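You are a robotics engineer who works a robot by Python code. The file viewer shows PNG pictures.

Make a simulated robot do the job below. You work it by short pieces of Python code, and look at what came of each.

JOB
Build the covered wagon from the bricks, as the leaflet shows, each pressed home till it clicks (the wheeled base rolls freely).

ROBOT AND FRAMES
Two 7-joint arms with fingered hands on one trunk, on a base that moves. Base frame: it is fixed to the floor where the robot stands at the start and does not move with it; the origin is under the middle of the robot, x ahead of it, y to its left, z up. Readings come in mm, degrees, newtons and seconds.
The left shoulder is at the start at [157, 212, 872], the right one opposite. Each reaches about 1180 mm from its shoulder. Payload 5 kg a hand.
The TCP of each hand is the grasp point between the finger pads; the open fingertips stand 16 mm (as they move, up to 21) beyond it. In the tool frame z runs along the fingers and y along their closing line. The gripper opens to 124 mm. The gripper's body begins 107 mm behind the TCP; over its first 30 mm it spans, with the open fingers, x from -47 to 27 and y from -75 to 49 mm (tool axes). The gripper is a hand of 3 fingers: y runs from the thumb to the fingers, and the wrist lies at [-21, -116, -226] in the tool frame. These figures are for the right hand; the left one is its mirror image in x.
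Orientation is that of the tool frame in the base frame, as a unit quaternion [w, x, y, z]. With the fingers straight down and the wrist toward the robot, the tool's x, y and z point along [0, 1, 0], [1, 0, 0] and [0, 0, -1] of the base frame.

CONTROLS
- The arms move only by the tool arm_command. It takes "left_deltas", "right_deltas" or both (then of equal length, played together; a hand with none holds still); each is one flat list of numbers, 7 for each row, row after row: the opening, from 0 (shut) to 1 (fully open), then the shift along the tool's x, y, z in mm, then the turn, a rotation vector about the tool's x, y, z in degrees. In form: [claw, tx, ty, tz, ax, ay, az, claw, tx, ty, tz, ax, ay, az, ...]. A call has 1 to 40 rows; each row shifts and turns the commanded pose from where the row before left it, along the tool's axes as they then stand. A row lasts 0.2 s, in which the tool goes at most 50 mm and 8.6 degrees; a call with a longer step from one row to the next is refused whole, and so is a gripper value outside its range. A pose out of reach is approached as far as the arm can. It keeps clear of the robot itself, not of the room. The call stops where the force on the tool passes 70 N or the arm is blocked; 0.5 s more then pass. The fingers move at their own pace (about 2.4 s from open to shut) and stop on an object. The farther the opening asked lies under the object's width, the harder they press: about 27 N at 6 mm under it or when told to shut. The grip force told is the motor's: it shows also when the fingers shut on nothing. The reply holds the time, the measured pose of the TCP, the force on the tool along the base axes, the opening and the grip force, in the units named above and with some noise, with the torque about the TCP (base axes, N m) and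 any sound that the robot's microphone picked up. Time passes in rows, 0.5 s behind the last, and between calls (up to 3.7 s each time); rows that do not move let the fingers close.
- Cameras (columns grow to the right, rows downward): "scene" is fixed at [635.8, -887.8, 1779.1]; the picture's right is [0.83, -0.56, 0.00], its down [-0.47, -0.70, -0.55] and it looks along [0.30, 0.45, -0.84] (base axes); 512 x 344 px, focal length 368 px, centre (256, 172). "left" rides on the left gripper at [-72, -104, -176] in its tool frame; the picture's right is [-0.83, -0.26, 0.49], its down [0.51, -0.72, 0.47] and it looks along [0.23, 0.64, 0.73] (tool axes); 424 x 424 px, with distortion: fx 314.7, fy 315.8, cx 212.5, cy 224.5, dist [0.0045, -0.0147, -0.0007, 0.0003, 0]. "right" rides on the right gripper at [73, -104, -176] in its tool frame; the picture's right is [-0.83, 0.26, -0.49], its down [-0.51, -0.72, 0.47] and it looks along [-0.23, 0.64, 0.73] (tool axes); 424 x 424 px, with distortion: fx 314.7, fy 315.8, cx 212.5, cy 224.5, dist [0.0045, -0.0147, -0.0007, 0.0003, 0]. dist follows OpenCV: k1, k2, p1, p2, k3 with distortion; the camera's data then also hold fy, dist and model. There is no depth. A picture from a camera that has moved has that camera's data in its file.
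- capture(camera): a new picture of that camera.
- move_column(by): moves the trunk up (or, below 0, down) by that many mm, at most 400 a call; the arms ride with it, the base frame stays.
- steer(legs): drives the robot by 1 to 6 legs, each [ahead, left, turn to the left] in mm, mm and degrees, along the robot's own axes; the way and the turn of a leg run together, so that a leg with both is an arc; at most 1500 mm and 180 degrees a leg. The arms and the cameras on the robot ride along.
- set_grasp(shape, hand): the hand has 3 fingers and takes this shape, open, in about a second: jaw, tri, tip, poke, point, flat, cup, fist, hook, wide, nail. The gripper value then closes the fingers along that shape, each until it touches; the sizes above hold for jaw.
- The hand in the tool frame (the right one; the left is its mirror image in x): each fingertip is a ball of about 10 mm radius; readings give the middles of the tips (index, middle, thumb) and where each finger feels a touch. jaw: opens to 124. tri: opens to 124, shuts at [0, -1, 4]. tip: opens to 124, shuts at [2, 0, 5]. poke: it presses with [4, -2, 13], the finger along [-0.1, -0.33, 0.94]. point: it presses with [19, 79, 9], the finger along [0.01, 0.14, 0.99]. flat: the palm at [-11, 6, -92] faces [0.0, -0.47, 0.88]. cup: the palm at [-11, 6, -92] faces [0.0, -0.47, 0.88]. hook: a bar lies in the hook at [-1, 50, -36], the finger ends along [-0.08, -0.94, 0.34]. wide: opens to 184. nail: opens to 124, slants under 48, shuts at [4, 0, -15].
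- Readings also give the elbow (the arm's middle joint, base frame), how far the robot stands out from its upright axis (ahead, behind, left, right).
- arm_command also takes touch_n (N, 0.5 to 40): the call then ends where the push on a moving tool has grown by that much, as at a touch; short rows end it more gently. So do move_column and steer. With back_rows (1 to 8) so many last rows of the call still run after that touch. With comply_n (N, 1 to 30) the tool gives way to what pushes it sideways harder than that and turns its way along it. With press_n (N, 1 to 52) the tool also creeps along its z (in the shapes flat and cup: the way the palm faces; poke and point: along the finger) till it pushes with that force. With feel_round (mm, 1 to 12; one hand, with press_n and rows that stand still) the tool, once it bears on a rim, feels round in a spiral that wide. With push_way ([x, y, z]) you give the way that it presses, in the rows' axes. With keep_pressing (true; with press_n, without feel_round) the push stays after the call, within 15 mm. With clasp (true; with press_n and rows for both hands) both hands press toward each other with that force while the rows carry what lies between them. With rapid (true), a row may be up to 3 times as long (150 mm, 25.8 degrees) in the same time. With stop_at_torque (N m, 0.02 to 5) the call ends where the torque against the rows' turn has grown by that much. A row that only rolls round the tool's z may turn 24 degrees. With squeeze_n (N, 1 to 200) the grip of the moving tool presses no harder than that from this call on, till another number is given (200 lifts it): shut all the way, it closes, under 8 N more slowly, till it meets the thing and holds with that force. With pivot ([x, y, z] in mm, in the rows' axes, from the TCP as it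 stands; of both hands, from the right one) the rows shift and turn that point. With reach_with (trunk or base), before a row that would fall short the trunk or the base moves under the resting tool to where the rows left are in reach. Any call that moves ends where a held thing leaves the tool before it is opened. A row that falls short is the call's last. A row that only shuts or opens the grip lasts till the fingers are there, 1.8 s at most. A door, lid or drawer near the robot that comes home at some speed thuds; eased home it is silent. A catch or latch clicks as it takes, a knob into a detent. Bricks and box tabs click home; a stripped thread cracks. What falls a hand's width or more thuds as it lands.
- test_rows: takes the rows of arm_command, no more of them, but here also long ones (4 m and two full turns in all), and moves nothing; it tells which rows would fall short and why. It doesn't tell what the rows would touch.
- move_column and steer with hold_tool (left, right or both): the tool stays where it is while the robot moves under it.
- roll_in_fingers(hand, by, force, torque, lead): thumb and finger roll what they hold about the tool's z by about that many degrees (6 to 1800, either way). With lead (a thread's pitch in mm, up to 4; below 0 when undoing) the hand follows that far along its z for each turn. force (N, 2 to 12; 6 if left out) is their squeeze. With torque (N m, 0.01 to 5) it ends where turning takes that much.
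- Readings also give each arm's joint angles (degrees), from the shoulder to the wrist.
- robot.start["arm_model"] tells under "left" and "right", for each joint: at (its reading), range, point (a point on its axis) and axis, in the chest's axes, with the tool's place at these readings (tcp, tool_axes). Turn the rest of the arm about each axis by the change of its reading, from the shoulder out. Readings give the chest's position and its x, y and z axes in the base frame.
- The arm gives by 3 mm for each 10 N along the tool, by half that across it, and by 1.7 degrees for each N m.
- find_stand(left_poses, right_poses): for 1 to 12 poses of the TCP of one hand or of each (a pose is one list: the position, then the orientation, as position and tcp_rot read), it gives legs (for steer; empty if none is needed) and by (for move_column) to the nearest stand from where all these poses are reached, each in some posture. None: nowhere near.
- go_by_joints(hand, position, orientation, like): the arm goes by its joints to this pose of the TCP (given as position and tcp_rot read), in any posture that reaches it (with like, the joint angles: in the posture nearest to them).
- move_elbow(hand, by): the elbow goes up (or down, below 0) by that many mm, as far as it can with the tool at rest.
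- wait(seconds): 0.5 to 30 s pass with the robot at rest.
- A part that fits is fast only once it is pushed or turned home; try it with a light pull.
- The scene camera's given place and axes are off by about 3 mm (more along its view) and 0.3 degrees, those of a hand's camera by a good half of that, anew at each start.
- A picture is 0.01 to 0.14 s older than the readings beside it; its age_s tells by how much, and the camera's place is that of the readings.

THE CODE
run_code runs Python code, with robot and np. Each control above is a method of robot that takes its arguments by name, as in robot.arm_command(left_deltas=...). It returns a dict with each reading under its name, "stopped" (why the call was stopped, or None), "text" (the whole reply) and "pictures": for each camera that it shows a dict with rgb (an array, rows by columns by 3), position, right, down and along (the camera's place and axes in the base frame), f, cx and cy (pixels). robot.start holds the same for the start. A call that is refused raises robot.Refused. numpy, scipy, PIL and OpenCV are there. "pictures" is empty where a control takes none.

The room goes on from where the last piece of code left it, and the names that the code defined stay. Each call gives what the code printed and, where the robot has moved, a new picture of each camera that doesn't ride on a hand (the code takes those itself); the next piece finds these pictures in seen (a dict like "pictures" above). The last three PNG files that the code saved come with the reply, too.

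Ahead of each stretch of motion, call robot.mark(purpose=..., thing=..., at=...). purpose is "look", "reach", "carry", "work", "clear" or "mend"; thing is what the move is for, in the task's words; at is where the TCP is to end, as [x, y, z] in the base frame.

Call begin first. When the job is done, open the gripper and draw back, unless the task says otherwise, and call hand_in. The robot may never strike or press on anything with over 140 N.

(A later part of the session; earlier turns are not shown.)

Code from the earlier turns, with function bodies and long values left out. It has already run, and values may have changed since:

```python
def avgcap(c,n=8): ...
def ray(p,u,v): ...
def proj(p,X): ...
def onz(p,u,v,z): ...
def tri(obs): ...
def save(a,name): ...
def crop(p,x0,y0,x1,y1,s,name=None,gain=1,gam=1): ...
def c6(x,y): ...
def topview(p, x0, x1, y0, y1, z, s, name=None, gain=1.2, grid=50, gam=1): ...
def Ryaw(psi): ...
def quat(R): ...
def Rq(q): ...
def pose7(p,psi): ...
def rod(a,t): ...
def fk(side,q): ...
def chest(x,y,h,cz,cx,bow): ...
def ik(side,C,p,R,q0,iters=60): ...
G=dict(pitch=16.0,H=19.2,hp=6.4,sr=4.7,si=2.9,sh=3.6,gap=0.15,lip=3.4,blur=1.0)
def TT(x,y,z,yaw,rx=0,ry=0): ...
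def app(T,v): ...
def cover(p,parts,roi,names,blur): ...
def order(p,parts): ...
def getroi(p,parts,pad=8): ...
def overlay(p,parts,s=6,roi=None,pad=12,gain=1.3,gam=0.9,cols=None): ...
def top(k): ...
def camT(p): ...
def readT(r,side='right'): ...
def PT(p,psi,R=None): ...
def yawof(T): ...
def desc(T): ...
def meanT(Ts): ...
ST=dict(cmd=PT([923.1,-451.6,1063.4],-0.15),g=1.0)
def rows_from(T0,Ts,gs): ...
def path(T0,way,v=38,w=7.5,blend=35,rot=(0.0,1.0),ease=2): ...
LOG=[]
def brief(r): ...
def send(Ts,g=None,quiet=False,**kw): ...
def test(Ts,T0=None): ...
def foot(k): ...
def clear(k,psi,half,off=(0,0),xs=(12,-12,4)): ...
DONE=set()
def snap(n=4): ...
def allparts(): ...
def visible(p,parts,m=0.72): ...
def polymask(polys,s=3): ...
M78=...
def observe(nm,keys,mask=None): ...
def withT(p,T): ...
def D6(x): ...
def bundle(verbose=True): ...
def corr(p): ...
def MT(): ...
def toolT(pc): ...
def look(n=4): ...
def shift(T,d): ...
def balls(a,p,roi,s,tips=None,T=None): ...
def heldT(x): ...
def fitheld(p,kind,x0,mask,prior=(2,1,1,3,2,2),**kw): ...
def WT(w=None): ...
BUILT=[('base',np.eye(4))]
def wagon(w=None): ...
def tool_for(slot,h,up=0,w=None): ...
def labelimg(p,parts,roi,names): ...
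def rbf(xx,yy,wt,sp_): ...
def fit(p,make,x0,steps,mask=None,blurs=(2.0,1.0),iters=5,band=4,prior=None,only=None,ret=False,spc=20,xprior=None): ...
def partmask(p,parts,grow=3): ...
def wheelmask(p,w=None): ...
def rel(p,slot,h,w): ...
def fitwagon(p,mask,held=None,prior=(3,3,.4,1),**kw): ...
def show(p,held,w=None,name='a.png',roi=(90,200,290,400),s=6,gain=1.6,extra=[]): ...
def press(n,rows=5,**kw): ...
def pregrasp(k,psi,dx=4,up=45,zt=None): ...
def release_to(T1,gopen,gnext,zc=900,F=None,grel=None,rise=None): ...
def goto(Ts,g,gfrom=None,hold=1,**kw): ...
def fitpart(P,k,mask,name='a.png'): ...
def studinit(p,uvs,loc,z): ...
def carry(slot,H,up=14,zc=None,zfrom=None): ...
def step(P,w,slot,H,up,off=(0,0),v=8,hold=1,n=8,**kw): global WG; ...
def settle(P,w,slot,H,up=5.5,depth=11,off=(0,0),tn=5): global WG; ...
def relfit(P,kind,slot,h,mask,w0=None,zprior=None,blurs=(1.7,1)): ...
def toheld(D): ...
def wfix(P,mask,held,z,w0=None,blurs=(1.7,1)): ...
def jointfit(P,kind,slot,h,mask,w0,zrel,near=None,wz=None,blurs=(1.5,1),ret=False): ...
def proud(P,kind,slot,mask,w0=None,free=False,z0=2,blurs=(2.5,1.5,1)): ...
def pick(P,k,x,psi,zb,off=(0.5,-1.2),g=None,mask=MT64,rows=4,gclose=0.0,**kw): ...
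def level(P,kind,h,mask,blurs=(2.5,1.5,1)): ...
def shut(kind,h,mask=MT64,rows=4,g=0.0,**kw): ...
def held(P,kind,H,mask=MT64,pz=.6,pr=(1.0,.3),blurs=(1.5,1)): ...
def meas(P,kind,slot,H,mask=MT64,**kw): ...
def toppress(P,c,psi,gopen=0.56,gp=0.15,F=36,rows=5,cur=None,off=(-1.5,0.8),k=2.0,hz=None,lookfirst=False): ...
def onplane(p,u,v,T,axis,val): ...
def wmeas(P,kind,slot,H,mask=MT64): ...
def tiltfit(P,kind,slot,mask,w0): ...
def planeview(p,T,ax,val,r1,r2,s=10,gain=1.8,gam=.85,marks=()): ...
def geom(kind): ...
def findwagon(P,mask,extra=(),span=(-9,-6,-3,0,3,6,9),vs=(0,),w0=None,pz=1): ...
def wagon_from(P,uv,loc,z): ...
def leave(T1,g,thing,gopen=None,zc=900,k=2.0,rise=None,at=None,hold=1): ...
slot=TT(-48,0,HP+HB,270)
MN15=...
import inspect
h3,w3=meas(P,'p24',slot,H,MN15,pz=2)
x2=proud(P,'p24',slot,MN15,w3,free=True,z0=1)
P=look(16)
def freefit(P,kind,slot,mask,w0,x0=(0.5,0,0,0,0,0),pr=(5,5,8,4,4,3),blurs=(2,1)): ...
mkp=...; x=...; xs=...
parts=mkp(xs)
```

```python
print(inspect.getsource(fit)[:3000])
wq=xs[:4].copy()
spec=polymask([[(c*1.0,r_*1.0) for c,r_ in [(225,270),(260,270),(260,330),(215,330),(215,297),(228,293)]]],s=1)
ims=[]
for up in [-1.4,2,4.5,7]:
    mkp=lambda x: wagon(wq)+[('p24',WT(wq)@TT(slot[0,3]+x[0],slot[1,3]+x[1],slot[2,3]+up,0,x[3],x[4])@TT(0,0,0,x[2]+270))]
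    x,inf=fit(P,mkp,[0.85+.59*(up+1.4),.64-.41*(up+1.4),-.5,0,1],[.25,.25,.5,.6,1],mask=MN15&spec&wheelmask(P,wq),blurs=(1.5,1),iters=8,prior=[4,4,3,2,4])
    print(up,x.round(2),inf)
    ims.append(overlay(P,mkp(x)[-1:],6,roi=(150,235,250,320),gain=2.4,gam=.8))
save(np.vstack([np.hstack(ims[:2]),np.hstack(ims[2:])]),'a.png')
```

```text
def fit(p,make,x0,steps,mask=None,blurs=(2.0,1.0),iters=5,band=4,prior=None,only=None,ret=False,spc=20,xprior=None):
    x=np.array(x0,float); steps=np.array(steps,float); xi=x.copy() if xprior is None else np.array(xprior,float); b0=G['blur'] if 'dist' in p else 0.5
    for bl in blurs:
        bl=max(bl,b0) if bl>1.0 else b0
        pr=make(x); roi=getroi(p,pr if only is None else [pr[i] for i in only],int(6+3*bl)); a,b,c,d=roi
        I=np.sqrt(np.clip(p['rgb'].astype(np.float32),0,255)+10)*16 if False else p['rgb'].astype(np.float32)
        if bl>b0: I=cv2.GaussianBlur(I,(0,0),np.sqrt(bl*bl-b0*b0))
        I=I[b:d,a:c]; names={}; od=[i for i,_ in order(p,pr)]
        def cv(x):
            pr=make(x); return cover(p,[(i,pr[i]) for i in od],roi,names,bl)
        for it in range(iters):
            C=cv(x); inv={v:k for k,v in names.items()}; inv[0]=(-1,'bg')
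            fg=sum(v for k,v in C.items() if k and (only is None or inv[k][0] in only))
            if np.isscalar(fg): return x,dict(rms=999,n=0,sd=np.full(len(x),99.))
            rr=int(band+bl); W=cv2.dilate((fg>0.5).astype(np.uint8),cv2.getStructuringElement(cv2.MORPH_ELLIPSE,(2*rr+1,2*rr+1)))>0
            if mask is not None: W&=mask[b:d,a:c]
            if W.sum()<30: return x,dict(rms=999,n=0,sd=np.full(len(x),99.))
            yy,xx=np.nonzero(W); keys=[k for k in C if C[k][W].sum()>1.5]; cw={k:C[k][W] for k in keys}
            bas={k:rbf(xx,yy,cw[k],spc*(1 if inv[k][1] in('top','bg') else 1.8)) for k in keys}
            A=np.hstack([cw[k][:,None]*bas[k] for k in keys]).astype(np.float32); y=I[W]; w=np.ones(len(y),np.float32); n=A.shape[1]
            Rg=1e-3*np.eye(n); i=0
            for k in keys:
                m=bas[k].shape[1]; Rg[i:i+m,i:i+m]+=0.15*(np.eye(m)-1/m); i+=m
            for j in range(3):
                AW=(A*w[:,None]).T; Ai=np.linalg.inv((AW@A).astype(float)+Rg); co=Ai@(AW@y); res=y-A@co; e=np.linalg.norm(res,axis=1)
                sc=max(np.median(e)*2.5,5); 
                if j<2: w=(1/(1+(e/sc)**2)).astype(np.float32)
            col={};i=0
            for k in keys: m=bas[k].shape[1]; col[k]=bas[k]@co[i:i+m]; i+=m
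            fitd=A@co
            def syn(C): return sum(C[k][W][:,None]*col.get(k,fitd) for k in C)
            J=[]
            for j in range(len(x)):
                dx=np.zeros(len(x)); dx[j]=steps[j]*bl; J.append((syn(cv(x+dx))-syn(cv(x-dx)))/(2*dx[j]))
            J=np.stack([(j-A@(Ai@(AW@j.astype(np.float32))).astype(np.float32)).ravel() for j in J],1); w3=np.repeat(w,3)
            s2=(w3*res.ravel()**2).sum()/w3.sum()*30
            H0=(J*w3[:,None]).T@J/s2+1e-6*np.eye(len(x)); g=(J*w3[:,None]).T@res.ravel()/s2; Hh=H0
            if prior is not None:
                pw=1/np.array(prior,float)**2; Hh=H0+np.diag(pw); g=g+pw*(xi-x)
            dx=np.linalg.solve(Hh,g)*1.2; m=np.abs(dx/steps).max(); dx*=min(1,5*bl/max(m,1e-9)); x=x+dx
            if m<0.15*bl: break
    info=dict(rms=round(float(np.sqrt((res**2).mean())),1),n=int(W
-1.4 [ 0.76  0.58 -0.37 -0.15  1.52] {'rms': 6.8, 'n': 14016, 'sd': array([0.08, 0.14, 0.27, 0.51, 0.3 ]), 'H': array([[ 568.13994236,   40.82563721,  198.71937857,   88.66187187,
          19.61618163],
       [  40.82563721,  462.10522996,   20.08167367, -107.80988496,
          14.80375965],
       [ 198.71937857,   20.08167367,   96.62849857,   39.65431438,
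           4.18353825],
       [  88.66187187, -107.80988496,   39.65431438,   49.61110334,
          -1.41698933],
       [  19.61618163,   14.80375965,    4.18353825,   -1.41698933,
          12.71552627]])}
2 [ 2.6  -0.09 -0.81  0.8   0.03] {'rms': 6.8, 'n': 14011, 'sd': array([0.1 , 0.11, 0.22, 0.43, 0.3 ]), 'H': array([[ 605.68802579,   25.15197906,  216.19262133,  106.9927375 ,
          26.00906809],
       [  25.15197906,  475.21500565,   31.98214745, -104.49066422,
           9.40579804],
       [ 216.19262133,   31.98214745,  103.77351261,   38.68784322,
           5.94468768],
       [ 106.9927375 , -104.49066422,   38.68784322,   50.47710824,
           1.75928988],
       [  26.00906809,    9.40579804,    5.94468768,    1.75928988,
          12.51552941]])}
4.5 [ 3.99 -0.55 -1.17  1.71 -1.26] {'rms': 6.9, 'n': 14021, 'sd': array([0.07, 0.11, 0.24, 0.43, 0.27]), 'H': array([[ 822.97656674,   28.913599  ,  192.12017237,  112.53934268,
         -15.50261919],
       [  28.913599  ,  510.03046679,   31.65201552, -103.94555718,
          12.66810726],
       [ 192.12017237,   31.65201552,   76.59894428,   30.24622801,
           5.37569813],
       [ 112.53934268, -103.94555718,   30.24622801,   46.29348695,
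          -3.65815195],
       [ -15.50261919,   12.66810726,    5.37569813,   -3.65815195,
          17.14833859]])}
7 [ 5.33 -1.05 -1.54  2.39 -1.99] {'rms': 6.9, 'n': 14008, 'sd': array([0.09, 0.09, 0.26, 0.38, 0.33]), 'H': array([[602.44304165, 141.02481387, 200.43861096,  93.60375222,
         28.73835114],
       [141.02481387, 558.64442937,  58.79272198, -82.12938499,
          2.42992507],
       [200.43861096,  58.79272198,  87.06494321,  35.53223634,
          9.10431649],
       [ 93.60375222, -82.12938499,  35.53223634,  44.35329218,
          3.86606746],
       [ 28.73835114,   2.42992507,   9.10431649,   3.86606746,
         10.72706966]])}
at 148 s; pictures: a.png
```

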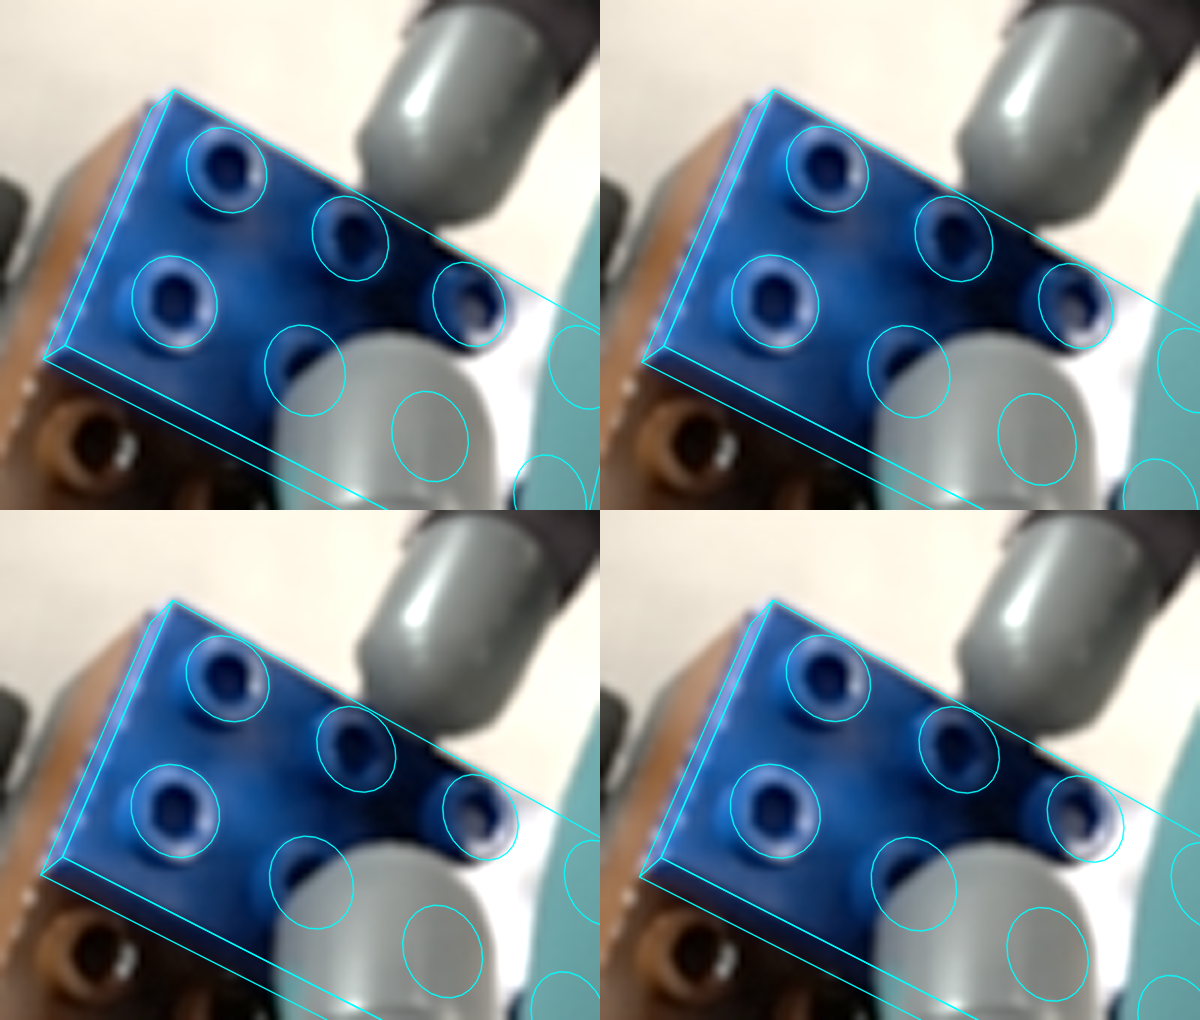

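```python
robot.mark(purpose="work",thing=ST['thing'],at=[839,-366,853])
cur=meanT([toolT(P),P['read']]); d=ST['r']['right_contact_force'][2]/2.4
ST['cmd']=shift(cur,[0,0,-d])
ud=WT(wq)[:3,0]; vd=WT(wq)[:3,1]
up1=shift(cur,[0,0,3.5]); up2=shift(up1,-3.8*ud+0.6*vd)
r=send([shift(cur,[0,0,-d/2]),cur,up1,shift(up1,-1.9*ud+0.3*vd),up2,up2])
P=look(10)
WG=wq.copy()
def rayshift(h,z):
    c=np.array([73,-104,-176.]); p=np.array([h[0],h[1],h[2]-6.4]); q=p+(c-p)*((z-6.4)-p[2])/(c[2]-p[2]); o=np.array(h,float); o[0],o[1],o[2]=q[0],q[1],z; return o
HB3=rayshift(h3,-1.0); print(HB3)
h4=held(P,'p24',HB3,MN15&spec,pz=.05,pr=(1.5,.5))
w4,rl=wmeas(P,'p24',slot,h4,MN15)
print(desc(toolT(P)),desc(P['read']))
save(overlay(P,[('p24',toolT(P)@heldT(h4))],6,roi=(140,200,290,350),gain=2.0,gam=.8),'a.png')
```

```text
149.3 | [839.9, -367.7, 857.3] | [0.6, -0.5, -1.0] | [0.01, -0.01, 0.0] | 14.7 | 4.9 | [[6.0, 15.6, -14.0], [-13.0, -3.8, -69.3], [3.2, -20.3, -17.3]] | [15.8, 80.3, -6.8, 118.0, 102.3, -60.7, -60.6] stopped: None {'right_touch': [[0.5, 10.0, -6.6], None, [2.9, -17.7, -8.5]], "right joints allow a turn about the tool's z of": [140.0, -150.0]}
[ 3.6684443  -5.05424009 -1.         91.19050833 -4.39485012 -0.56560763]
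held [ 2.51 -5.33 -0.98 91.22 -1.46  0.37] 7.0
wagon [ 828.29 -420.46  826.28  -98.79] 7.2 rel [-0.63  0.26  6.94  0.94 -2.36 -0.3 ]
[ 8.3939e+02 -3.6772e+02  8.5751e+02  7.9650e+01  3.8000e+00 -6.6000e-01] [ 8.399e+02 -3.677e+02  8.573e+02  7.953e+01  3.860e+00 -5.800e-01]
at 149 s; pictures: scene, a.png
```

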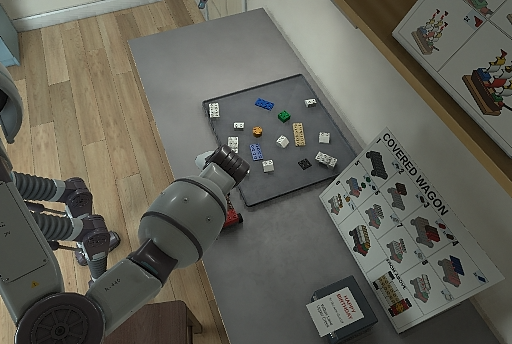

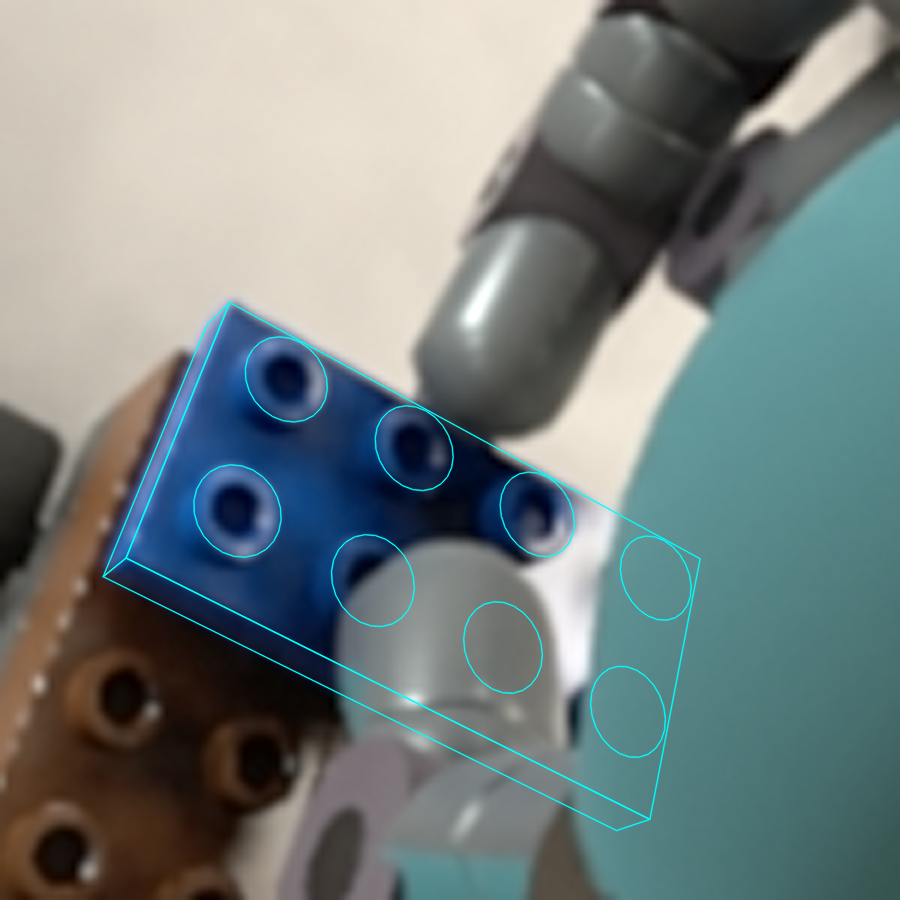

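```python
H=h4.copy(); H[4]=-2.8; H[5]=0.0
P=settle(P,w4,slot,H,up=5.5,depth=10,off=(-0.1,0),tn=3)
brief(ST['r'])
h5=held(P,'p24',H,MN15&spec,pz=.05,pr=(1.5,.5))
w5,rl=wmeas(P,'p24',slot,h5,MN15)
x=proud(P,'p24',slot,MN15&spec,w5,free=False,z0=2)
print(desc(toolT(P)),desc(P['read']))
save(overlay(P,[('p24',WT(x[:4])@TT(0,0,x[4],0)@slot)],6,roi=(140,200,290,350),gain=2.0,gam=.8),'a.png')
```

```text
[838.6, -368.9, 853.2] [-0.4, 0.2, -0.9] [0.03, 0.04, -0.01] None stopped in row 4 (right hand): the force on the tool changed by as much as was asked; the commanded pose now lies on the row's line, as far along as the tool got
150.6 | [838.6, -368.9, 853.2] | [-0.4, 0.2, -0.9] | [0.03, 0.04, -0.01] | 14.6 | 4.5 | [[6.0, 15.6, -14.0], [-13.0, -3.8, -69.3], [3.2, -20.3, -17.3]] | [15.4, 79.8, -6.5, 117.1, 103.8, -61.2, -62.4] stopped: stopped in row 4 (right hand): the force on the tool changed by as much as was asked; the commanded pose now lies on the row's line, as far along as the tool got {'right_touch': [[0.5, 10.2, -5.6], None, [2.9, -16.6, -9.4]], "right joints allow a turn about the tool's z of": [140.0, -150.0], 'stopped in row 4 (right hand)': "the force on the tool changed by as much as was asked; the commanded pose now lies on the row's line, as far along as the tool got"}
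held [ 2.45 -5.24 -0.97 91.46 -1.8   0.51] 6.4
wagon [ 828.13 -421.01  826.56  -98.63] 6.8 rel [ 0.07 -0.06  4.1   0.54 -0.79  0.32]
wagon [ 828.13 -420.99  826.67  -98.64] part up [3.34] [0.11] 6.7
[ 8.3856e+02 -3.6891e+02  8.5506e+02  8.0220e+01  2.5900e+00 -9.0000e-02] [ 8.386e+02 -3.689e+02  8.532e+02  8.013e+01  2.640e+00 -1.100e-01]
at 151 s; pictures: scene, a.png
```

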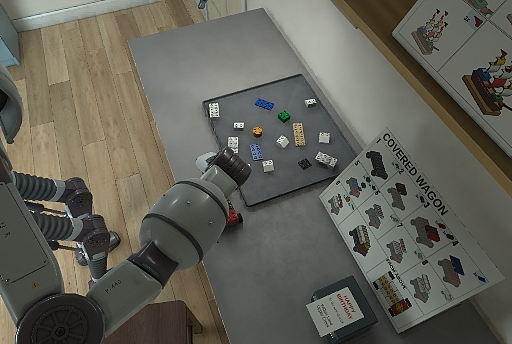

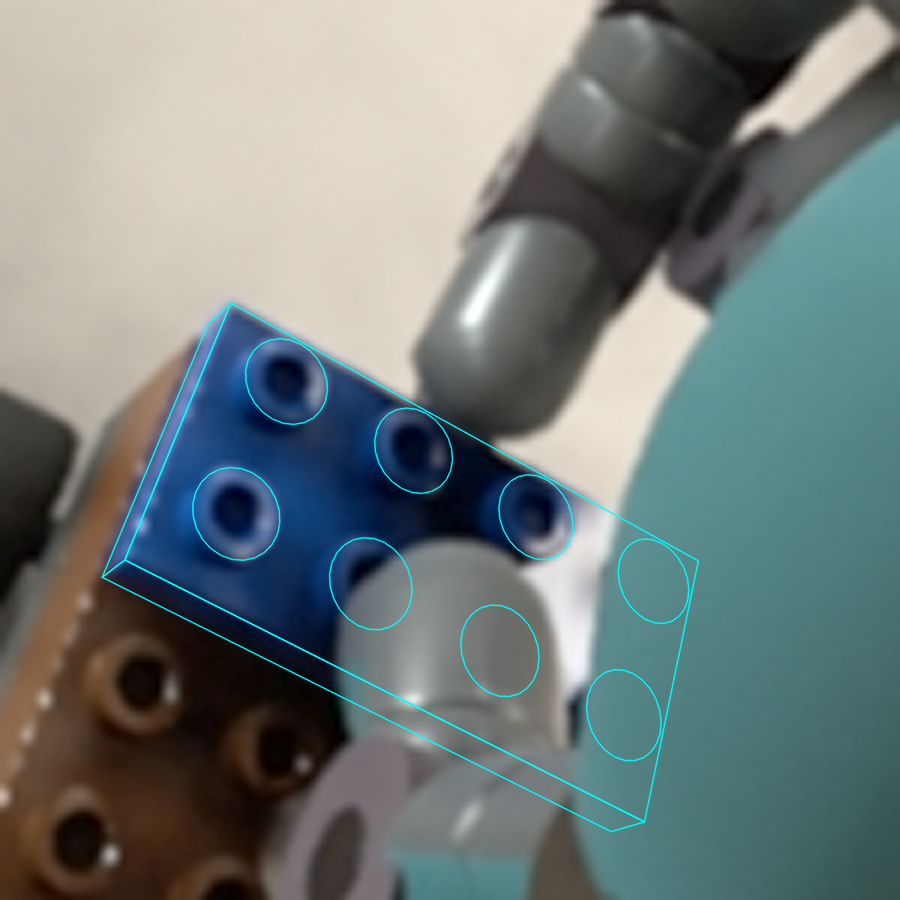

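```python
r=press(14,5)
P=look(6)
x=proud(P,'p24',slot,MN15&spec,w5,free=False,z0=2)
x2=proud(P,'p24',slot,MN15&spec,w5,free=True,z0=x[4])
print(desc(toolT(P)),desc(P['read']))
if r.get('heard') is None and x[4]<2.9 and abs(x2[5]-0.59*(x2[4]-x[4]))<1.0:
    r=press(36,6); P=look(6)
    x=proud(P,'p24',slot,MN15&spec,x[:4],free=False,z0=1)
save(overlay(P,[('p24',WT(x[:4])@TT(0,0,x[4],0)@slot)],6,roi=(140,200,290,350),gain=2.0,gam=.8),'a.png')
```

```text
152.1 | [839.9, -368.0, 852.2] | [0.0, 0.8, 14.7] | [-0.04, 0.03, -0.01] | 16.4 | 4.8 | [[6.3, 15.8, -14.6], [-13.0, -3.8, -69.3], [2.8, -21.1, -17.6]] | [15.9, 79.3, -6.9, 116.9, 103.3, -61.4, -62.4] stopped: None {'left_mean force': [-0.02, -0.17, -0.01], 'right_mean force': [-0.05, 0.15, 10.97], 'right_touch': [[1.5, 10.5, -6.9], None, [1.9, -15.9, -11.0]], "right joints allow a turn about the tool's z of": [140.0, -150.0]}
wagon [ 827.57 -420.6   826.05  -98.8 ] part up [2.58] [0.1] 6.5
wagon [ 827.55 -420.63  826.17  -98.86] part up [-1.11 -2.16  0.95  0.31] [0.35 0.21 0.11 0.2 ] 6.4
[ 8.3841e+02 -3.6836e+02  8.5247e+02  8.0020e+01  2.6800e+00 -2.3000e-01] [ 8.399e+02 -3.680e+02  8.522e+02  8.001e+01  2.620e+00 -3.400e-01]
153.6 | [839.7, -367.4, 848.0] | [-1.5, 0.0, 36.5] | [-0.12, 0.04, -0.01] | 20.1 | 4.5 | [[6.4, 16.4, -15.6], [-13.0, -3.8, -69.3], [3.2, -20.0, -19.2]] | [16.4, 78.5, -7.6, 116.5, 102.5, -61.5, -62.6] stopped: None {'left_mean force': [-0.13, -0.15, -0.1], 'right_mean force': [-1.3, 0.25, 28.37], 'right_touch': [[3.5, 9.8, -8.8], None, [1.8, -16.0, -12.3]], "right joints allow a turn about the tool's z of": [140.0, -150.0], 'heard': 'click'}
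wagon [ 829.02 -419.39  826.79  -98.55] part up [-0.93] [0.12] 7.1
at 154 s; pictures: scene, a.png
```

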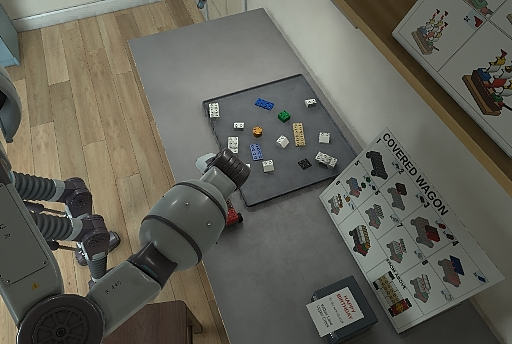

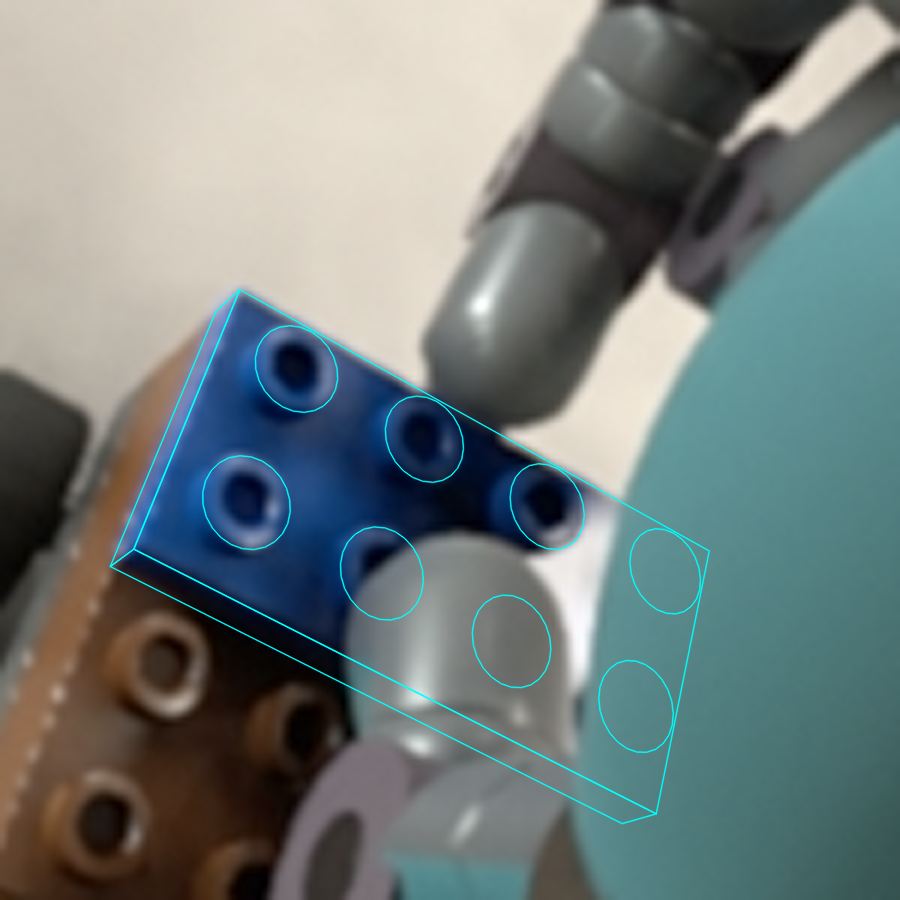

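```python
BUILT.append(('p24',slot)); DONE.add('blue3'); WG=np.array([829.0,-419.6,826.2,-98.7])
last=None
for l in LOG:
    t=l['right_fingertips']; s=(round(l['right_grip_width']/2),str(l.get('right_touch') is None))
    if s!=last or l.get('right_touch'): print(l['clock'],l['right_position'][2],l['right_contact_force'][2],'w',l['right_grip_width'],'F',l['right_finger_force'],t[0],t[2],l.get('right_touch'))
    last=s
```

```text
12.6 874.4 0.8 w 79.3 F 0.1 [7.7, 47.9, 4.9] [0.1, -49.1, 4.4] None
15.4 825.7 4.8 w 52.4 F 21.3 [8.8, 34.9, 6.0] [0.1, -37.7, 3.4] None
16.7 838.9 -0.9 w 52.2 F 0.6 [7.7, 33.8, 5.0] [-0.5, -40.8, 4.5] [[8.1, 29.3, 4.7], [-16.1, 29.8, 5.2], [0.1, -33.6, 3.5]]
17.2 838.8 -0.7 w 50.8 F 26.6 [9.0, 33.5, 4.8] [0.1, -37.9, 3.1] [[9.0, 29.9, 4.7], [-15.3, 30.1, 5.0], [-0.3, -33.1, 2.7]]
20.3 875.0 -0.6 w 48.8 F 26.8 [9.0, 33.5, 4.8] [0.1, -37.9, 3.1] [[9.6, 30.8, 5.2], [-16.5, 29.7, 4.9], [0.3, -34.0, 2.7]]
21.4 863.0 -0.1 w 48.8 F 27.0 [9.0, 33.5, 4.8] [0.1, -37.9, 3.1] [[8.7, 29.9, 4.4], [-15.5, 30.0, 5.1], [0.0, -34.0, 2.6]]
22.2 858.8 -0.1 w 48.8 F 27.0 [9.0, 33.5, 4.8] [0.1, -37.9, 3.1] [[9.2, 30.1, 4.7], [-15.7, 29.6, 4.9], [-0.3, -34.2, 3.6]]
23.7 856.2 0.1 w 48.8 F 26.9 [9.0, 33.5, 4.8] [0.1, -37.9, 3.1] [[8.7, 30.6, 4.9], [-15.2, 30.1, 5.1], [0.0, -34.6, 2.8]]
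25.1 852.1 25.4 w 49.3 F 27.1 [9.3, 32.8, 3.8] [0.1, -37.9, 3.1] [[9.4, 29.0, 4.0], [-15.3, 29.8, 4.4], [0.8, -33.9, 4.1]]
28.1 854.7 0.2 w 69.6 F 0.1 [9.5, 44.7, 5.5] [0.8, -47.4, 2.6] None
32.1 866.9 0.0 w 74.9 F 0.0 [9.0, 48.4, 4.9] [0.3, -48.5, 2.6] None
35.8 833.0 6.5 w 51.6 F 0.0 [1.3, 34.1, 6.5] [0.2, -38.9, 4.1] [[0.7, 30.2, 9.5], None, None]
40.3 823.6 0.2 w 70.2 F 0.0 [0.3, 44.9, 4.8] [0.1, -47.2, 4.1] None
42.5 823.3 4.0 w 56.7 F 0.1 [-1.0, 36.7, 5.1] [0.0, -40.3, 3.8] None
47.3 882.9 0.5 w 48.4 F 27.1 [0.7, 33.3, 5.3] [0.5, -38.0, 4.6] [[1.3, 29.3, 5.1], None, [-0.7, -34.2, 4.6]]
48.6 859.9 -0.6 w 48.4 F 26.8 [0.7, 33.3, 5.3] [0.5, -38.0, 4.6] [[1.3, 30.0, 5.0], None, [0.0, -33.3, 3.7]]
50.2 854.2 0.4 w 48.4 F 27.1 [0.7, 33.3, 5.3] [0.5, -38.0, 4.6] [[0.6, 29.3, 5.2], None, [-0.7, -34.5, 3.9]]
51.7 853.8 0.8 w 48.3 F 27.2 [0.7, 33.3, 5.3] [0.5, -38.0, 4.6] [[0.7, 30.4, 5.1], None, [-0.3, -34.4, 3.6]]
52.9 851.9 26.0 w 48.7 F 27.5 [0.7, 33.3, 5.3] [0.2, -37.6, 3.0] [[0.8, 30.0, 5.9], None, [0.6, -32.9, 3.2]]
53.9 859.9 -0.1 w 48.1 F 26.7 [0.7, 33.3, 5.3] [-0.1, -37.4, 2.3] [[0.7, 30.1, 5.2], None, [-0.1, -34.0, 4.1]]
54.3 858.8 0.2 w 48.1 F 26.8 [0.7, 33.3, 5.3] [-0.1, -37.4, 2.3] [[0.9, 29.9, 5.1], None, [0.3, -33.9, 4.5]]
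55.9 855.0 0.7 w 48.1 F 27.0 [0.7, 33.3, 5.3] [-0.1, -37.4, 2.3] [[0.8, 30.2, 5.1], None, [0.4, -34.1, 4.0]]
57.1 851.7 30.0 w 48.7 F 27.1 [0.7, 33.3, 5.3] [-0.1, -37.4, 2.3] [[0.9, 30.5, 5.0], None, [1.5, -34.9, 4.6]]
58.5 850.8 43.5 w 49.3 F 27.1 [0.7, 33.3, 5.3] [-0.1, -37.4, 2.3] [[1.0, 30.4, 5.3], None, [1.4, -36.8, 6.7]]
60.8 851.3 0.2 w 68.6 F 0.1 [0.0, 43.9, 4.7] [0.3, -46.4, 2.8] None
63.7 880.4 -0.2 w 12.1 F 0.1 [3.3, 11.7, 5.3] [0.6, -13.8, 3.7] None
65.4 867.2 32.5 w 12.1 F 2.2 [3.0, 12.5, 3.6] [0.8, -11.9, 2.3] [[4.6, 12.9, 14.0], None, [-1.6, -11.8, 12.3]]
70.3 870.6 -0.1 w 69.8 F 0.1 [-0.4, 44.9, 4.5] [1.1, -47.0, 3.7] None
73.2 822.0 9.6 w 50.8 F 26.9 [-0.2, 33.9, 5.1] [0.3, -37.5, 3.8] None
76.0 880.0 0.6 w 47.8 F 26.8 [-0.7, 33.2, 5.3] [0.4, -36.6, 4.7] [[-0.1, 30.3, 4.8], None, [0.7, -32.8, 4.5]]
77.4 857.7 0.0 w 47.8 F 27.3 [-0.7, 33.2, 5.3] [0.4, -36.6, 4.7] [[0.4, 31.0, 5.6], None, [-0.6, -33.3, 4.0]]
78.9 853.0 0.7 w 47.8 F 26.8 [-0.7, 33.2, 5.3] [0.4, -36.6, 4.7] [[-0.2, 31.2, 5.5], None, [0.6, -32.5, 3.9]]
80.4 841.4 18.3 w 49.0 F 27.2 [-0.1, 33.2, 3.3] [0.1, -38.1, 5.0] [[-0.6, 31.1, 4.2], None, [0.3, -32.8, 3.8]]
82.9 842.5 -0.6 w 69.4 F 0.0 [-0.4, 44.4, 4.9] [0.4, -45.9, 3.9] None
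85.0 877.7 0.2 w 22.8 F 1.7 [1.5, 17.9, 5.0] [0.5, -22.0, 2.7] None
86.5 867.4 34.5 w 17.1 F 0.0 [3.4, 14.1, 3.2] [0.9, -16.7, 2.8] [[6.7, 17.1, 14.5], None, [3.1, -19.4, 15.2]]
90.5 871.9 0.1 w 71.0 F 0.1 [0.1, 44.7, 4.4] [-0.2, -47.5, 3.9] None
91.9 821.1 -0.2 w 70.8 F 0.0 [0.1, 44.7, 4.4] [-0.2, -47.5, 3.9] None
93.6 821.3 -0.4 w 48.8 F 27.4 [1.1, 33.1, 5.8] [-0.5, -37.0, 3.1] [[1.7, 31.0, 5.2], None, [-1.5, -32.7, 3.2]]
97.4 881.5 -1.0 w 47.6 F 26.9 [0.3, 33.2, 4.5] [-1.6, -36.3, 4.2] [[0.4, 29.6, 5.2], None, [-1.2, -33.3, 3.5]]
98.8 857.3 -1.0 w 47.3 F 26.8 [0.3, 33.2, 4.5] [-1.9, -37.5, 2.3] [[0.5, 29.8, 5.2], None, [-2.8, -32.9, 3.6]]
100.2 852.5 0.7 w 47.3 F 27.0 [0.3, 33.2, 4.5] [-1.9, -37.5, 2.3] [[-0.3, 30.3, 4.6], None, [-2.3, -32.8, 2.8]]
102.1 852.5 0.4 w 47.3 F 26.9 [0.3, 33.2, 4.5] [-1.9, -37.5, 2.3] [[0.2, 29.8, 5.2], None, [-1.9, -33.2, 2.9]]
103.5 852.2 -0.9 w 69.1 F 0.0 [0.2, 43.4, 5.2] [0.0, -45.8, 2.2] None
105.4 879.1 0.6 w 21.3 F 0.1 [2.5, 19.6, 4.5] [0.2, -20.6, 3.0] None
106.9 867.3 27.0 w 17.2 F 0.0 [2.6, 13.8, 3.7] [-0.4, -14.1, 1.8] [[4.5, 18.4, 10.8], None, [3.9, -17.3, 12.0]]
108.0 867.5 38.0 w 15.0 F 0.1 [2.7, 13.6, 3.9] [0.4, -15.2, 3.3] [[4.2, 18.6, 12.0], None, [3.6, -18.7, 11.1]]
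109.3 873.7 -0.5 w 16.8 F 0.2 [2.2, 19.2, 6.0] [-0.1, -21.0, 3.3] None
110.4 872.2 15.7 w 18.9 F 0.1 [1.8, 19.5, 5.3] [0.5, -19.4, 4.5] [[6.4, 21.3, 17.0], None, [5.0, -24.8, 15.9]]
112.0 870.6 38.2 w 18.2 F 0.1 [4.6, 9.1, 1.8] [0.1, -14.2, 1.5] [[8.7, 10.9, 13.8], None, [6.0, -17.4, 13.7]]
115.2 881.4 0.3 w 0.0 F 27.4 [3.6, 5.1, 4.9] [-0.4, -10.4, 4.0] None
125.8 876.7 -0.4 w 9.7 F 0.1 [2.5, 15.1, 4.9] [0.2, -17.3, 3.7] None
127.1 867.9 16.5 w 13.9 F 3.2 [3.0, 15.3, 5.1] [-0.2, -15.6, 3.2] [[4.2, 18.1, 13.6], None, [2.1, -18.8, 15.1]]
128.4 867.0 35.5 w 11.5 F 4.9 [2.5, 11.0, 3.8] [0.1, -15.4, 2.7] [[5.0, 13.1, 14.8], None, [3.5, -18.5, 15.0]]
129.9 875.7 -0.6 w 12.1 F 0.2 [2.6, 16.2, 4.9] [0.0, -16.5, 3.2] None
134.0 852.9 -0.1 w 42.2 F 0.1 [3.1, 31.5, -15.2] [3.8, -31.1, -16.5] None
139.8 799.5 2.8 w 22.2 F 4.9 [5.0, 18.9, -15.1] [2.5, -23.0, -16.6] [[-1.1, 14.1, -7.4], None, [3.7, -17.9, -11.1]]
144.1 865.5 0.2 w 14.7 F 5.1 [5.6, 16.2, -14.5] [2.9, -20.0, -17.0] [[0.7, 9.6, -5.8], None, [2.8, -17.1, -9.3]]
145.4 860.3 -0.3 w 14.7 F 5.3 [5.6, 16.2, -14.5] [2.9, -20.0, -17.0] [[0.6, 10.2, -5.9], None, [3.0, -16.4, -8.1]]
146.9 855.3 0.7 w 14.8 F 5.1 [5.6, 16.2, -14.5] [3.2, -21.1, -16.6] [[1.0, 9.9, -5.8], None, [3.4, -16.5, -8.9]]
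147.9 853.5 14.3 w 16.7 F 4.6 [5.8, 15.0, -15.3] [3.2, -21.1, -16.6] [[2.1, 8.8, -8.2], None, [3.6, -16.9, -9.7]]
149.3 857.3 -1.0 w 14.7 F 4.9 [6.0, 15.6, -14.0] [3.2, -20.3, -17.3] [[0.5, 10.0, -6.6], None, [2.9, -17.7, -8.5]]
150.6 853.2 -0.9 w 14.6 F 4.5 [6.0, 15.6, -14.0] [3.2, -20.3, -17.3] [[0.5, 10.2, -5.6], None, [2.9, -16.6, -9.4]]
152.1 852.2 14.7 w 16.4 F 4.8 [6.3, 15.8, -14.6] [2.8, -21.1, -17.6] [[1.5, 10.5, -6.9], None, [1.9, -15.9, -11.0]]
153.6 848.0 36.5 w 20.1 F 4.5 [6.4, 16.4, -15.6] [3.2, -20.0, -19.2] [[3.5, 9.8, -8.8], None, [1.8, -16.0, -12.3]]
at 154 s; pictures: none, as the robot has not moved
```

```python
print(clear('blue2',68,35,xs=(0,0,0)), clear('blue1',120,35,xs=(0,0,0)), clear('blue1',-60,35,xs=(0,0,0)))
P=look(4); ST['now']=meanT([toolT(P),P['read']])
T1=pregrasp('blue2',68,0.5,up=48)
P=leave(T1,0.34,'blue 2x4 plate',gopen=0.3,k=2.3)
assert ST['r']['stopped'] is None
r=robot.set_grasp(shape='tip',hand='right'); ST['r']=r; LOG.append(r); ST['g']=1.0; brief(r)
P=look(8)
x=fitpart(P,'blue2',M78)
save(crop(P,0,0,424,424,2,gain=1.4),'b.png')
```

```text
[('i', np.float64(7.2), 'yellow'), ('m', np.float64(7.2), 'yellow'), ('t', np.float64(-0.1), 's5')] [('i', 99, ''), ('m', 99, ''), ('t', np.float64(25.8), 'green')] [('i', np.float64(25.8), 'green'), ('m', np.float64(25.8), 'green'), ('t', 99, '')]
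None None [54.0, 51.5, -24.5, 97.7, 83.6, -78.0, -46.5] aim [1035.43 -302.03  858.65   68.      0.      0.  ] is [ 1.03492e+03 -3.00500e+02  8.61510e+02  6.84500e+01  1.36000e+00
 -5.00000e-02]
159.1 | [1034.0, -297.0, 880.6] | [1.6, 10.3, 44.2] | [-2.42, 0.96, -0.18] | 107.4 | 0.1 | [[0.0, 69.7, 3.2], [-13.0, -3.6, -55.9], [0.1, -57.9, 4.9]] | [55.7, 51.7, -25.1, 98.4, 82.9, -79.7, -44.4] stopped: None {'right_touch': [None, None, [-1.3, -61.2, 12.1]]}
blue2 [1035.9 -302.2   68.2] -> [1034.82 -301.05   71.52] [0.13 0.13 0.35] 3.1
at 160 s; pictures: scene, a.png, b.png
```

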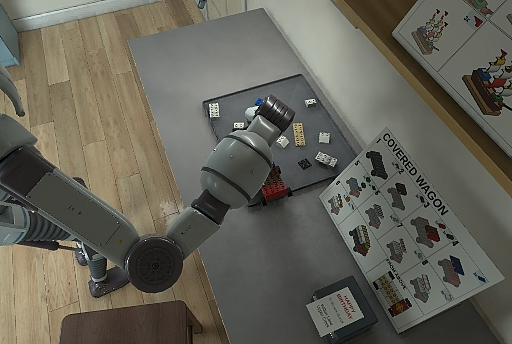

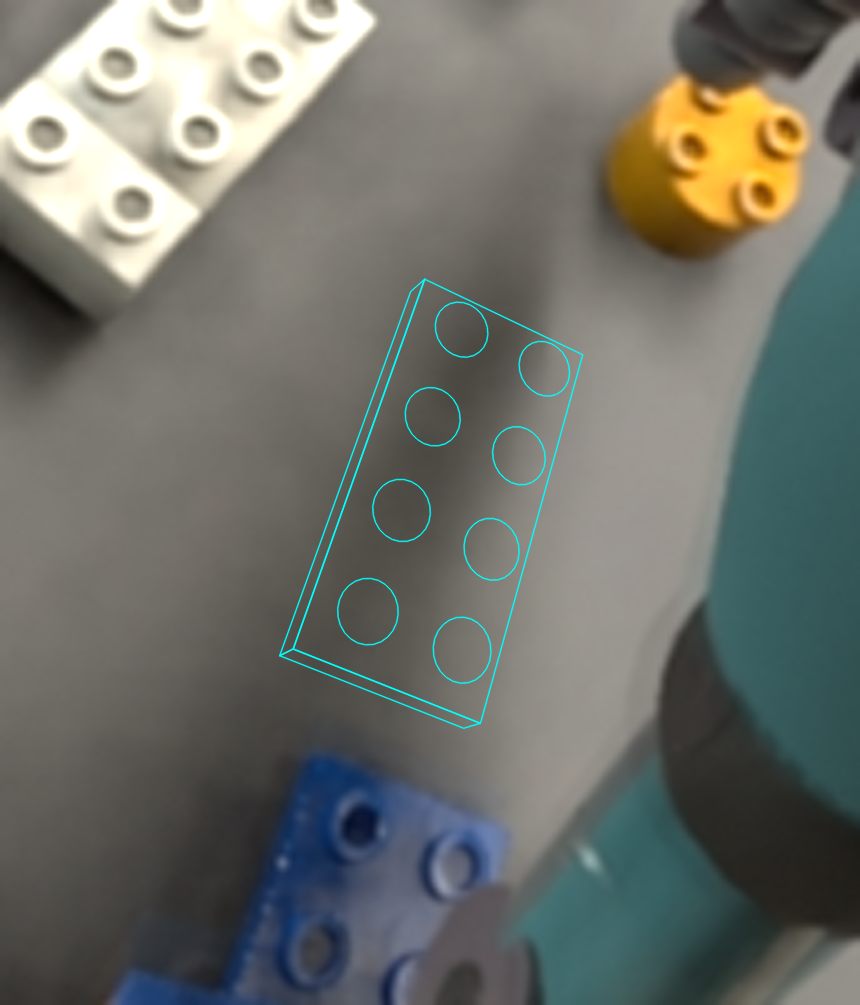

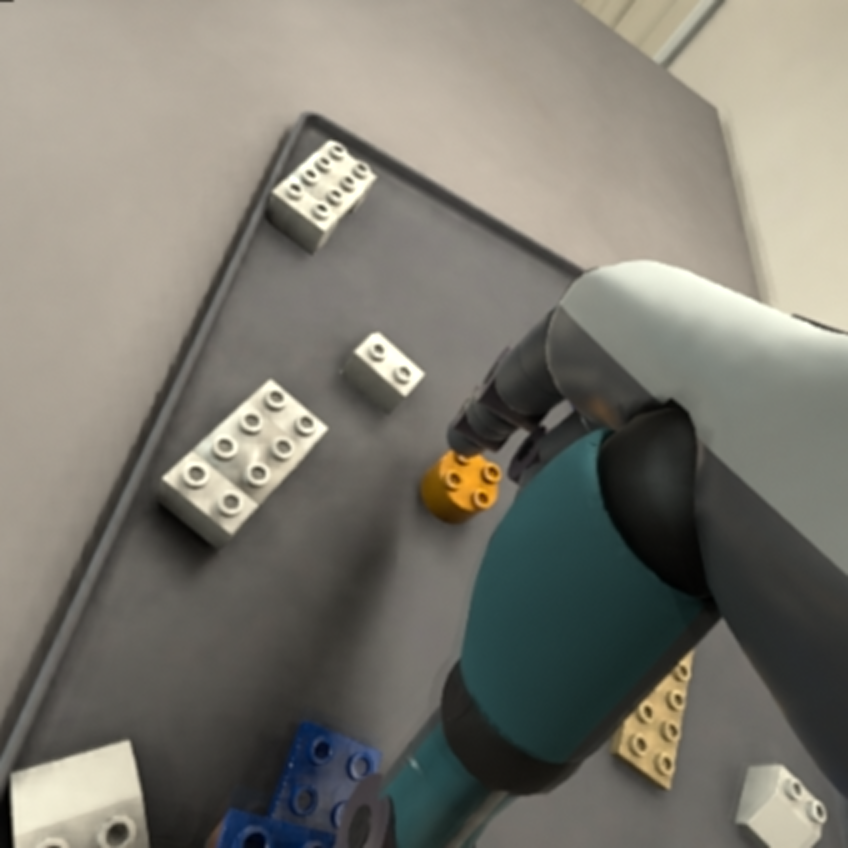

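```python
for l in LOG[-4:]:
    print(l['text'][:1500].replace('\n',' | ')); print()
S=avgcap('scene',8) if True else None
print(type(S))
save(crop(S,200,110,340,240,8,gain=1.6),'a.png')
P=look(8)
save(crop(P,0,300,300,424,4,gain=1.6),'b.png')
L=avgcap('left',4); save(crop(L,0,0,424,424,2,gain=1.3),'c.png')
```

```text
clock: 153.6 | left_position: [1183.1, 135.5, 1072.5] | left_tcp_rot: [0.001, 0.708, 0.706, -0.001] | left_contact_force: [0.8, 0.9, -0.5] | left_mean force: [-0.13, -0.15, -0.1] | left_ft_torque: [-0.02, -0.01, 0.0] | left_grip_width: 123.9 | left_finger_force: 0.0 | left_shape: jaw | left_fingertips: [[-8.8, 70.9, 4.4], [16.6, 71.1, 5.2], [0.3, -72.4, 2.2]] | left_joint angles: [101.0, 36.5, -66.3, 99.0, 49.7, -85.9, 55.3] | left_elbow: [820.0, 501.9, 1178.3] | right_position: [839.7, -367.4, 848.0] | right_tcp_rot: [0.004, 0.086, 0.996, -0.025] | right_contact_force: [-1.5, 0.0, 36.5] | right_mean force: [-1.3, 0.25, 28.37] | right_ft_torque: [-0.12, 0.04, -0.01] | right_grip_width: 20.1 | right_finger_force: 4.5 | right_shape: nail | right_fingertips: [[6.4, 16.4, -15.6], [-13.0, -3.8, -69.3], [3.2, -20.0, -19.2]] | right_touch: [[3.5, 9.8, -8.8], -, [1.8, -16.0, -12.3]] | right_joint angles: [16.4, 78.5, -7.6, 116.5, 102.5, -61.5, -62.6] | right_elbow: [443.3, -645.9, 1157.9] | right joints allow a turn about the tool's z of: [140.0, -150.0] | trunk travel left (down, up): [-455.0, 108.0] | robot x, y, heading: [354.3, 29.0, -0.2] | stands out: [921.0, 260.0, 563.0, 765.0] | chest position: [402.6, 35.6, 1271.3] | chest axes: [[0.9062, -0.0019, -0.4228], [0.0013, 1.0, -0.0016], [0.4228, 0.0009, 0.9062]] | heard: click

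clock: 155.3 | left_position: [1185.0, 135.2, 1072.5] | left_tcp_rot: [-0.001, 0.708, 0.706, -0.001] | left_contact_force: [-0.3, 0.4, -0.1] | left_ft_torque: [0.04, 0.01, 0.0] | left_grip_width: 123.9 | left_finger_force: 0.0 | left_shape: jaw | left_fingertips: [[-8.8, 70.9, 4.4], [16.6, 71.1, 5.2], [0.3, -72.4, 2.2]] | left_joint angles: [101.0, 36.5, -66.3, 99.0, 49.7, -85.9, 55.3] | left_elbow: [821.0, 499.8, 1176.1] | right_position: [838.1, -370.1, 851.2] | right_tcp_rot: [-0.001, 0.085, 0.996, -0.023] | right_contact_force: [0.7, -0.3, 0.0] | right_ft_torque: [0.06, -0.02, 0.01] | right_grip_width: 39.4 | right_finger_force: 0.0 | right_shape: nail | right_fingertips: [[3.9, 28.2, -14.0], [-13.0, -3.6, -55.9], [2.3, -32.4, -16.6]] | right_touch: [-, -, [0.9, -27.0, -7.6]] | right_joint angles: [15.3, 79.3, -6.6, 116.8, 103.5, -61.3, -62.8] | right_elbow: [440.3, -651.4, 1164.1] | right joints allow a turn about the tool's z of: [140.0, -150.0] | trunk travel left (down, up): [-455.0, 108.0] | robot x, y, heading: [354.3, 29.0, -0.2] | stands out: [923.0, 260.0, 561.0, 767.0] | chest position: [404.9, 32.0, 1271.2] | chest axes: [[0.9052, -0.0011, -0.4249], [0.0013, 1.0, 0.0001], [0.4249, -0.0006, 0.9052]]

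clock: 158.0 | left_position: [1185.2, 134.7, 1072.3] | left_tcp_rot: [-0.001, 0.708, 0.706, -0.001] | left_contact_force: [0.5, 0.1, 0.1] | left_ft_torque: [0.01, 0.01, -0.03] | left_grip_width: 123.9 | left_finger_force: 0.2 | left_shape: jaw | left_fingertips: [[-8.8, 70.9, 4.4], [16.6, 71.1, 5.2], [0.3, -72.4, 2.2]] | left_joint angles: [101.0, 36.5, -66.3, 99.0, 49.7, -85.9, 55.3] | left_elbow: [818.6, 501.8, 1177.3] | right_position: [1034.6, -301.1, 862.9] | right_tcp_rot: [-0.002, 0.187, 0.982, -0.01] | right_contact_force: [0.5, 4.0, 12.8] | right_ft_torque: [-0.7, 0.07, 0.07] | right_grip_width: 41.8 | right_finger_force: 0.1 | right_shape: nail | right_fingertips: [[4.2, 31.7, -13.5], [-13.0, -3.6, -55.9], [0.9, -30.1, -16.8]] | right_touch: [-, -, [-1.2, -27.0, -6.9]] | right_joint angles: [54.0, 51.5, -24.5, 97.7, 83.6, -78.0, -46.5] | right_elbow: [601.3, -543.7, 1007.4] | right joints allow a turn about the tool's z of: [130.0, -140.0] | trunk travel left (down, up): [-455.0, 108.0] | robot x, y, heading: [354.4, 29.0, -0.2] | stands out: [923.0, 260.0, 562.0, 670.0] | chest position: [404.3, 34.0, 1271.9] | chest axes: [[0.9057, -0.0013, -0.424], [0.0011, 1.0, -0.0007], [0.424, 0.0002, 0.9057]]

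clock: 159.1 | left_position: [1180.7, 140.0, 1073.4] | left_tcp_rot: [0.002, 0.707, 0.707, 0.0] | left_contact_force: [-0.2, -0.2, 0.5] | left_ft_torque: [0.0, 0.01, 0.01] | left_grip_width: 123.9 | left_finger_force: 0.0 | left_shape: jaw | left_fingertips: [[-8.8, 70.9, 4.4], [16.6, 71.1, 5.2], [0.3, -72.4, 2.2]] | left_joint angles: [100.8, 36.5, -66.4, 99.0, 49.7, -85.8, 55.3] | left_elbow: [818.3, 501.4, 1175.0] | right_position: [1034.0, -297.0, 880.6] | right_tcp_rot: [-0.001, 0.192, 0.981, -0.024] | right_contact_force: [1.6, 10.3, 44.2] | right_ft_torque: [-2.42, 0.96, -0.18] | right_grip_width: 107.4 | right_finger_force: 0.1 | right_shape: tip | right_fingertips: [[0.0, 69.7, 3.2], [-13.0, -3.6, -55.9], [0.1, -57.9, 4.9]] | right_touch: [-, -, [-1.3, -61.2, 12.1]] | right_joint angles: [55.7, 51.7, -25.1, 98.4, 82.9, -79.7, -44.4] | right_elbow: [606.9, -547.0, 1014.3] | trunk travel left (down, up): [-455.0, 108.0] | robot x, y, heading: [354.2, 29.3, -0.1] | stands out: [919.0, 260.0, 566.0, 668.0] | chest position: [400.8, 37.2, 1271.3] | chest axes: [[0.9073, -0.0022, -0.4205], [0.0005, 1.0, -0.004], [0.4205, 0.0034, 0.9073]]

<class 'dict'>
at 160 s; pictures: a.png, b.png, c.png
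```

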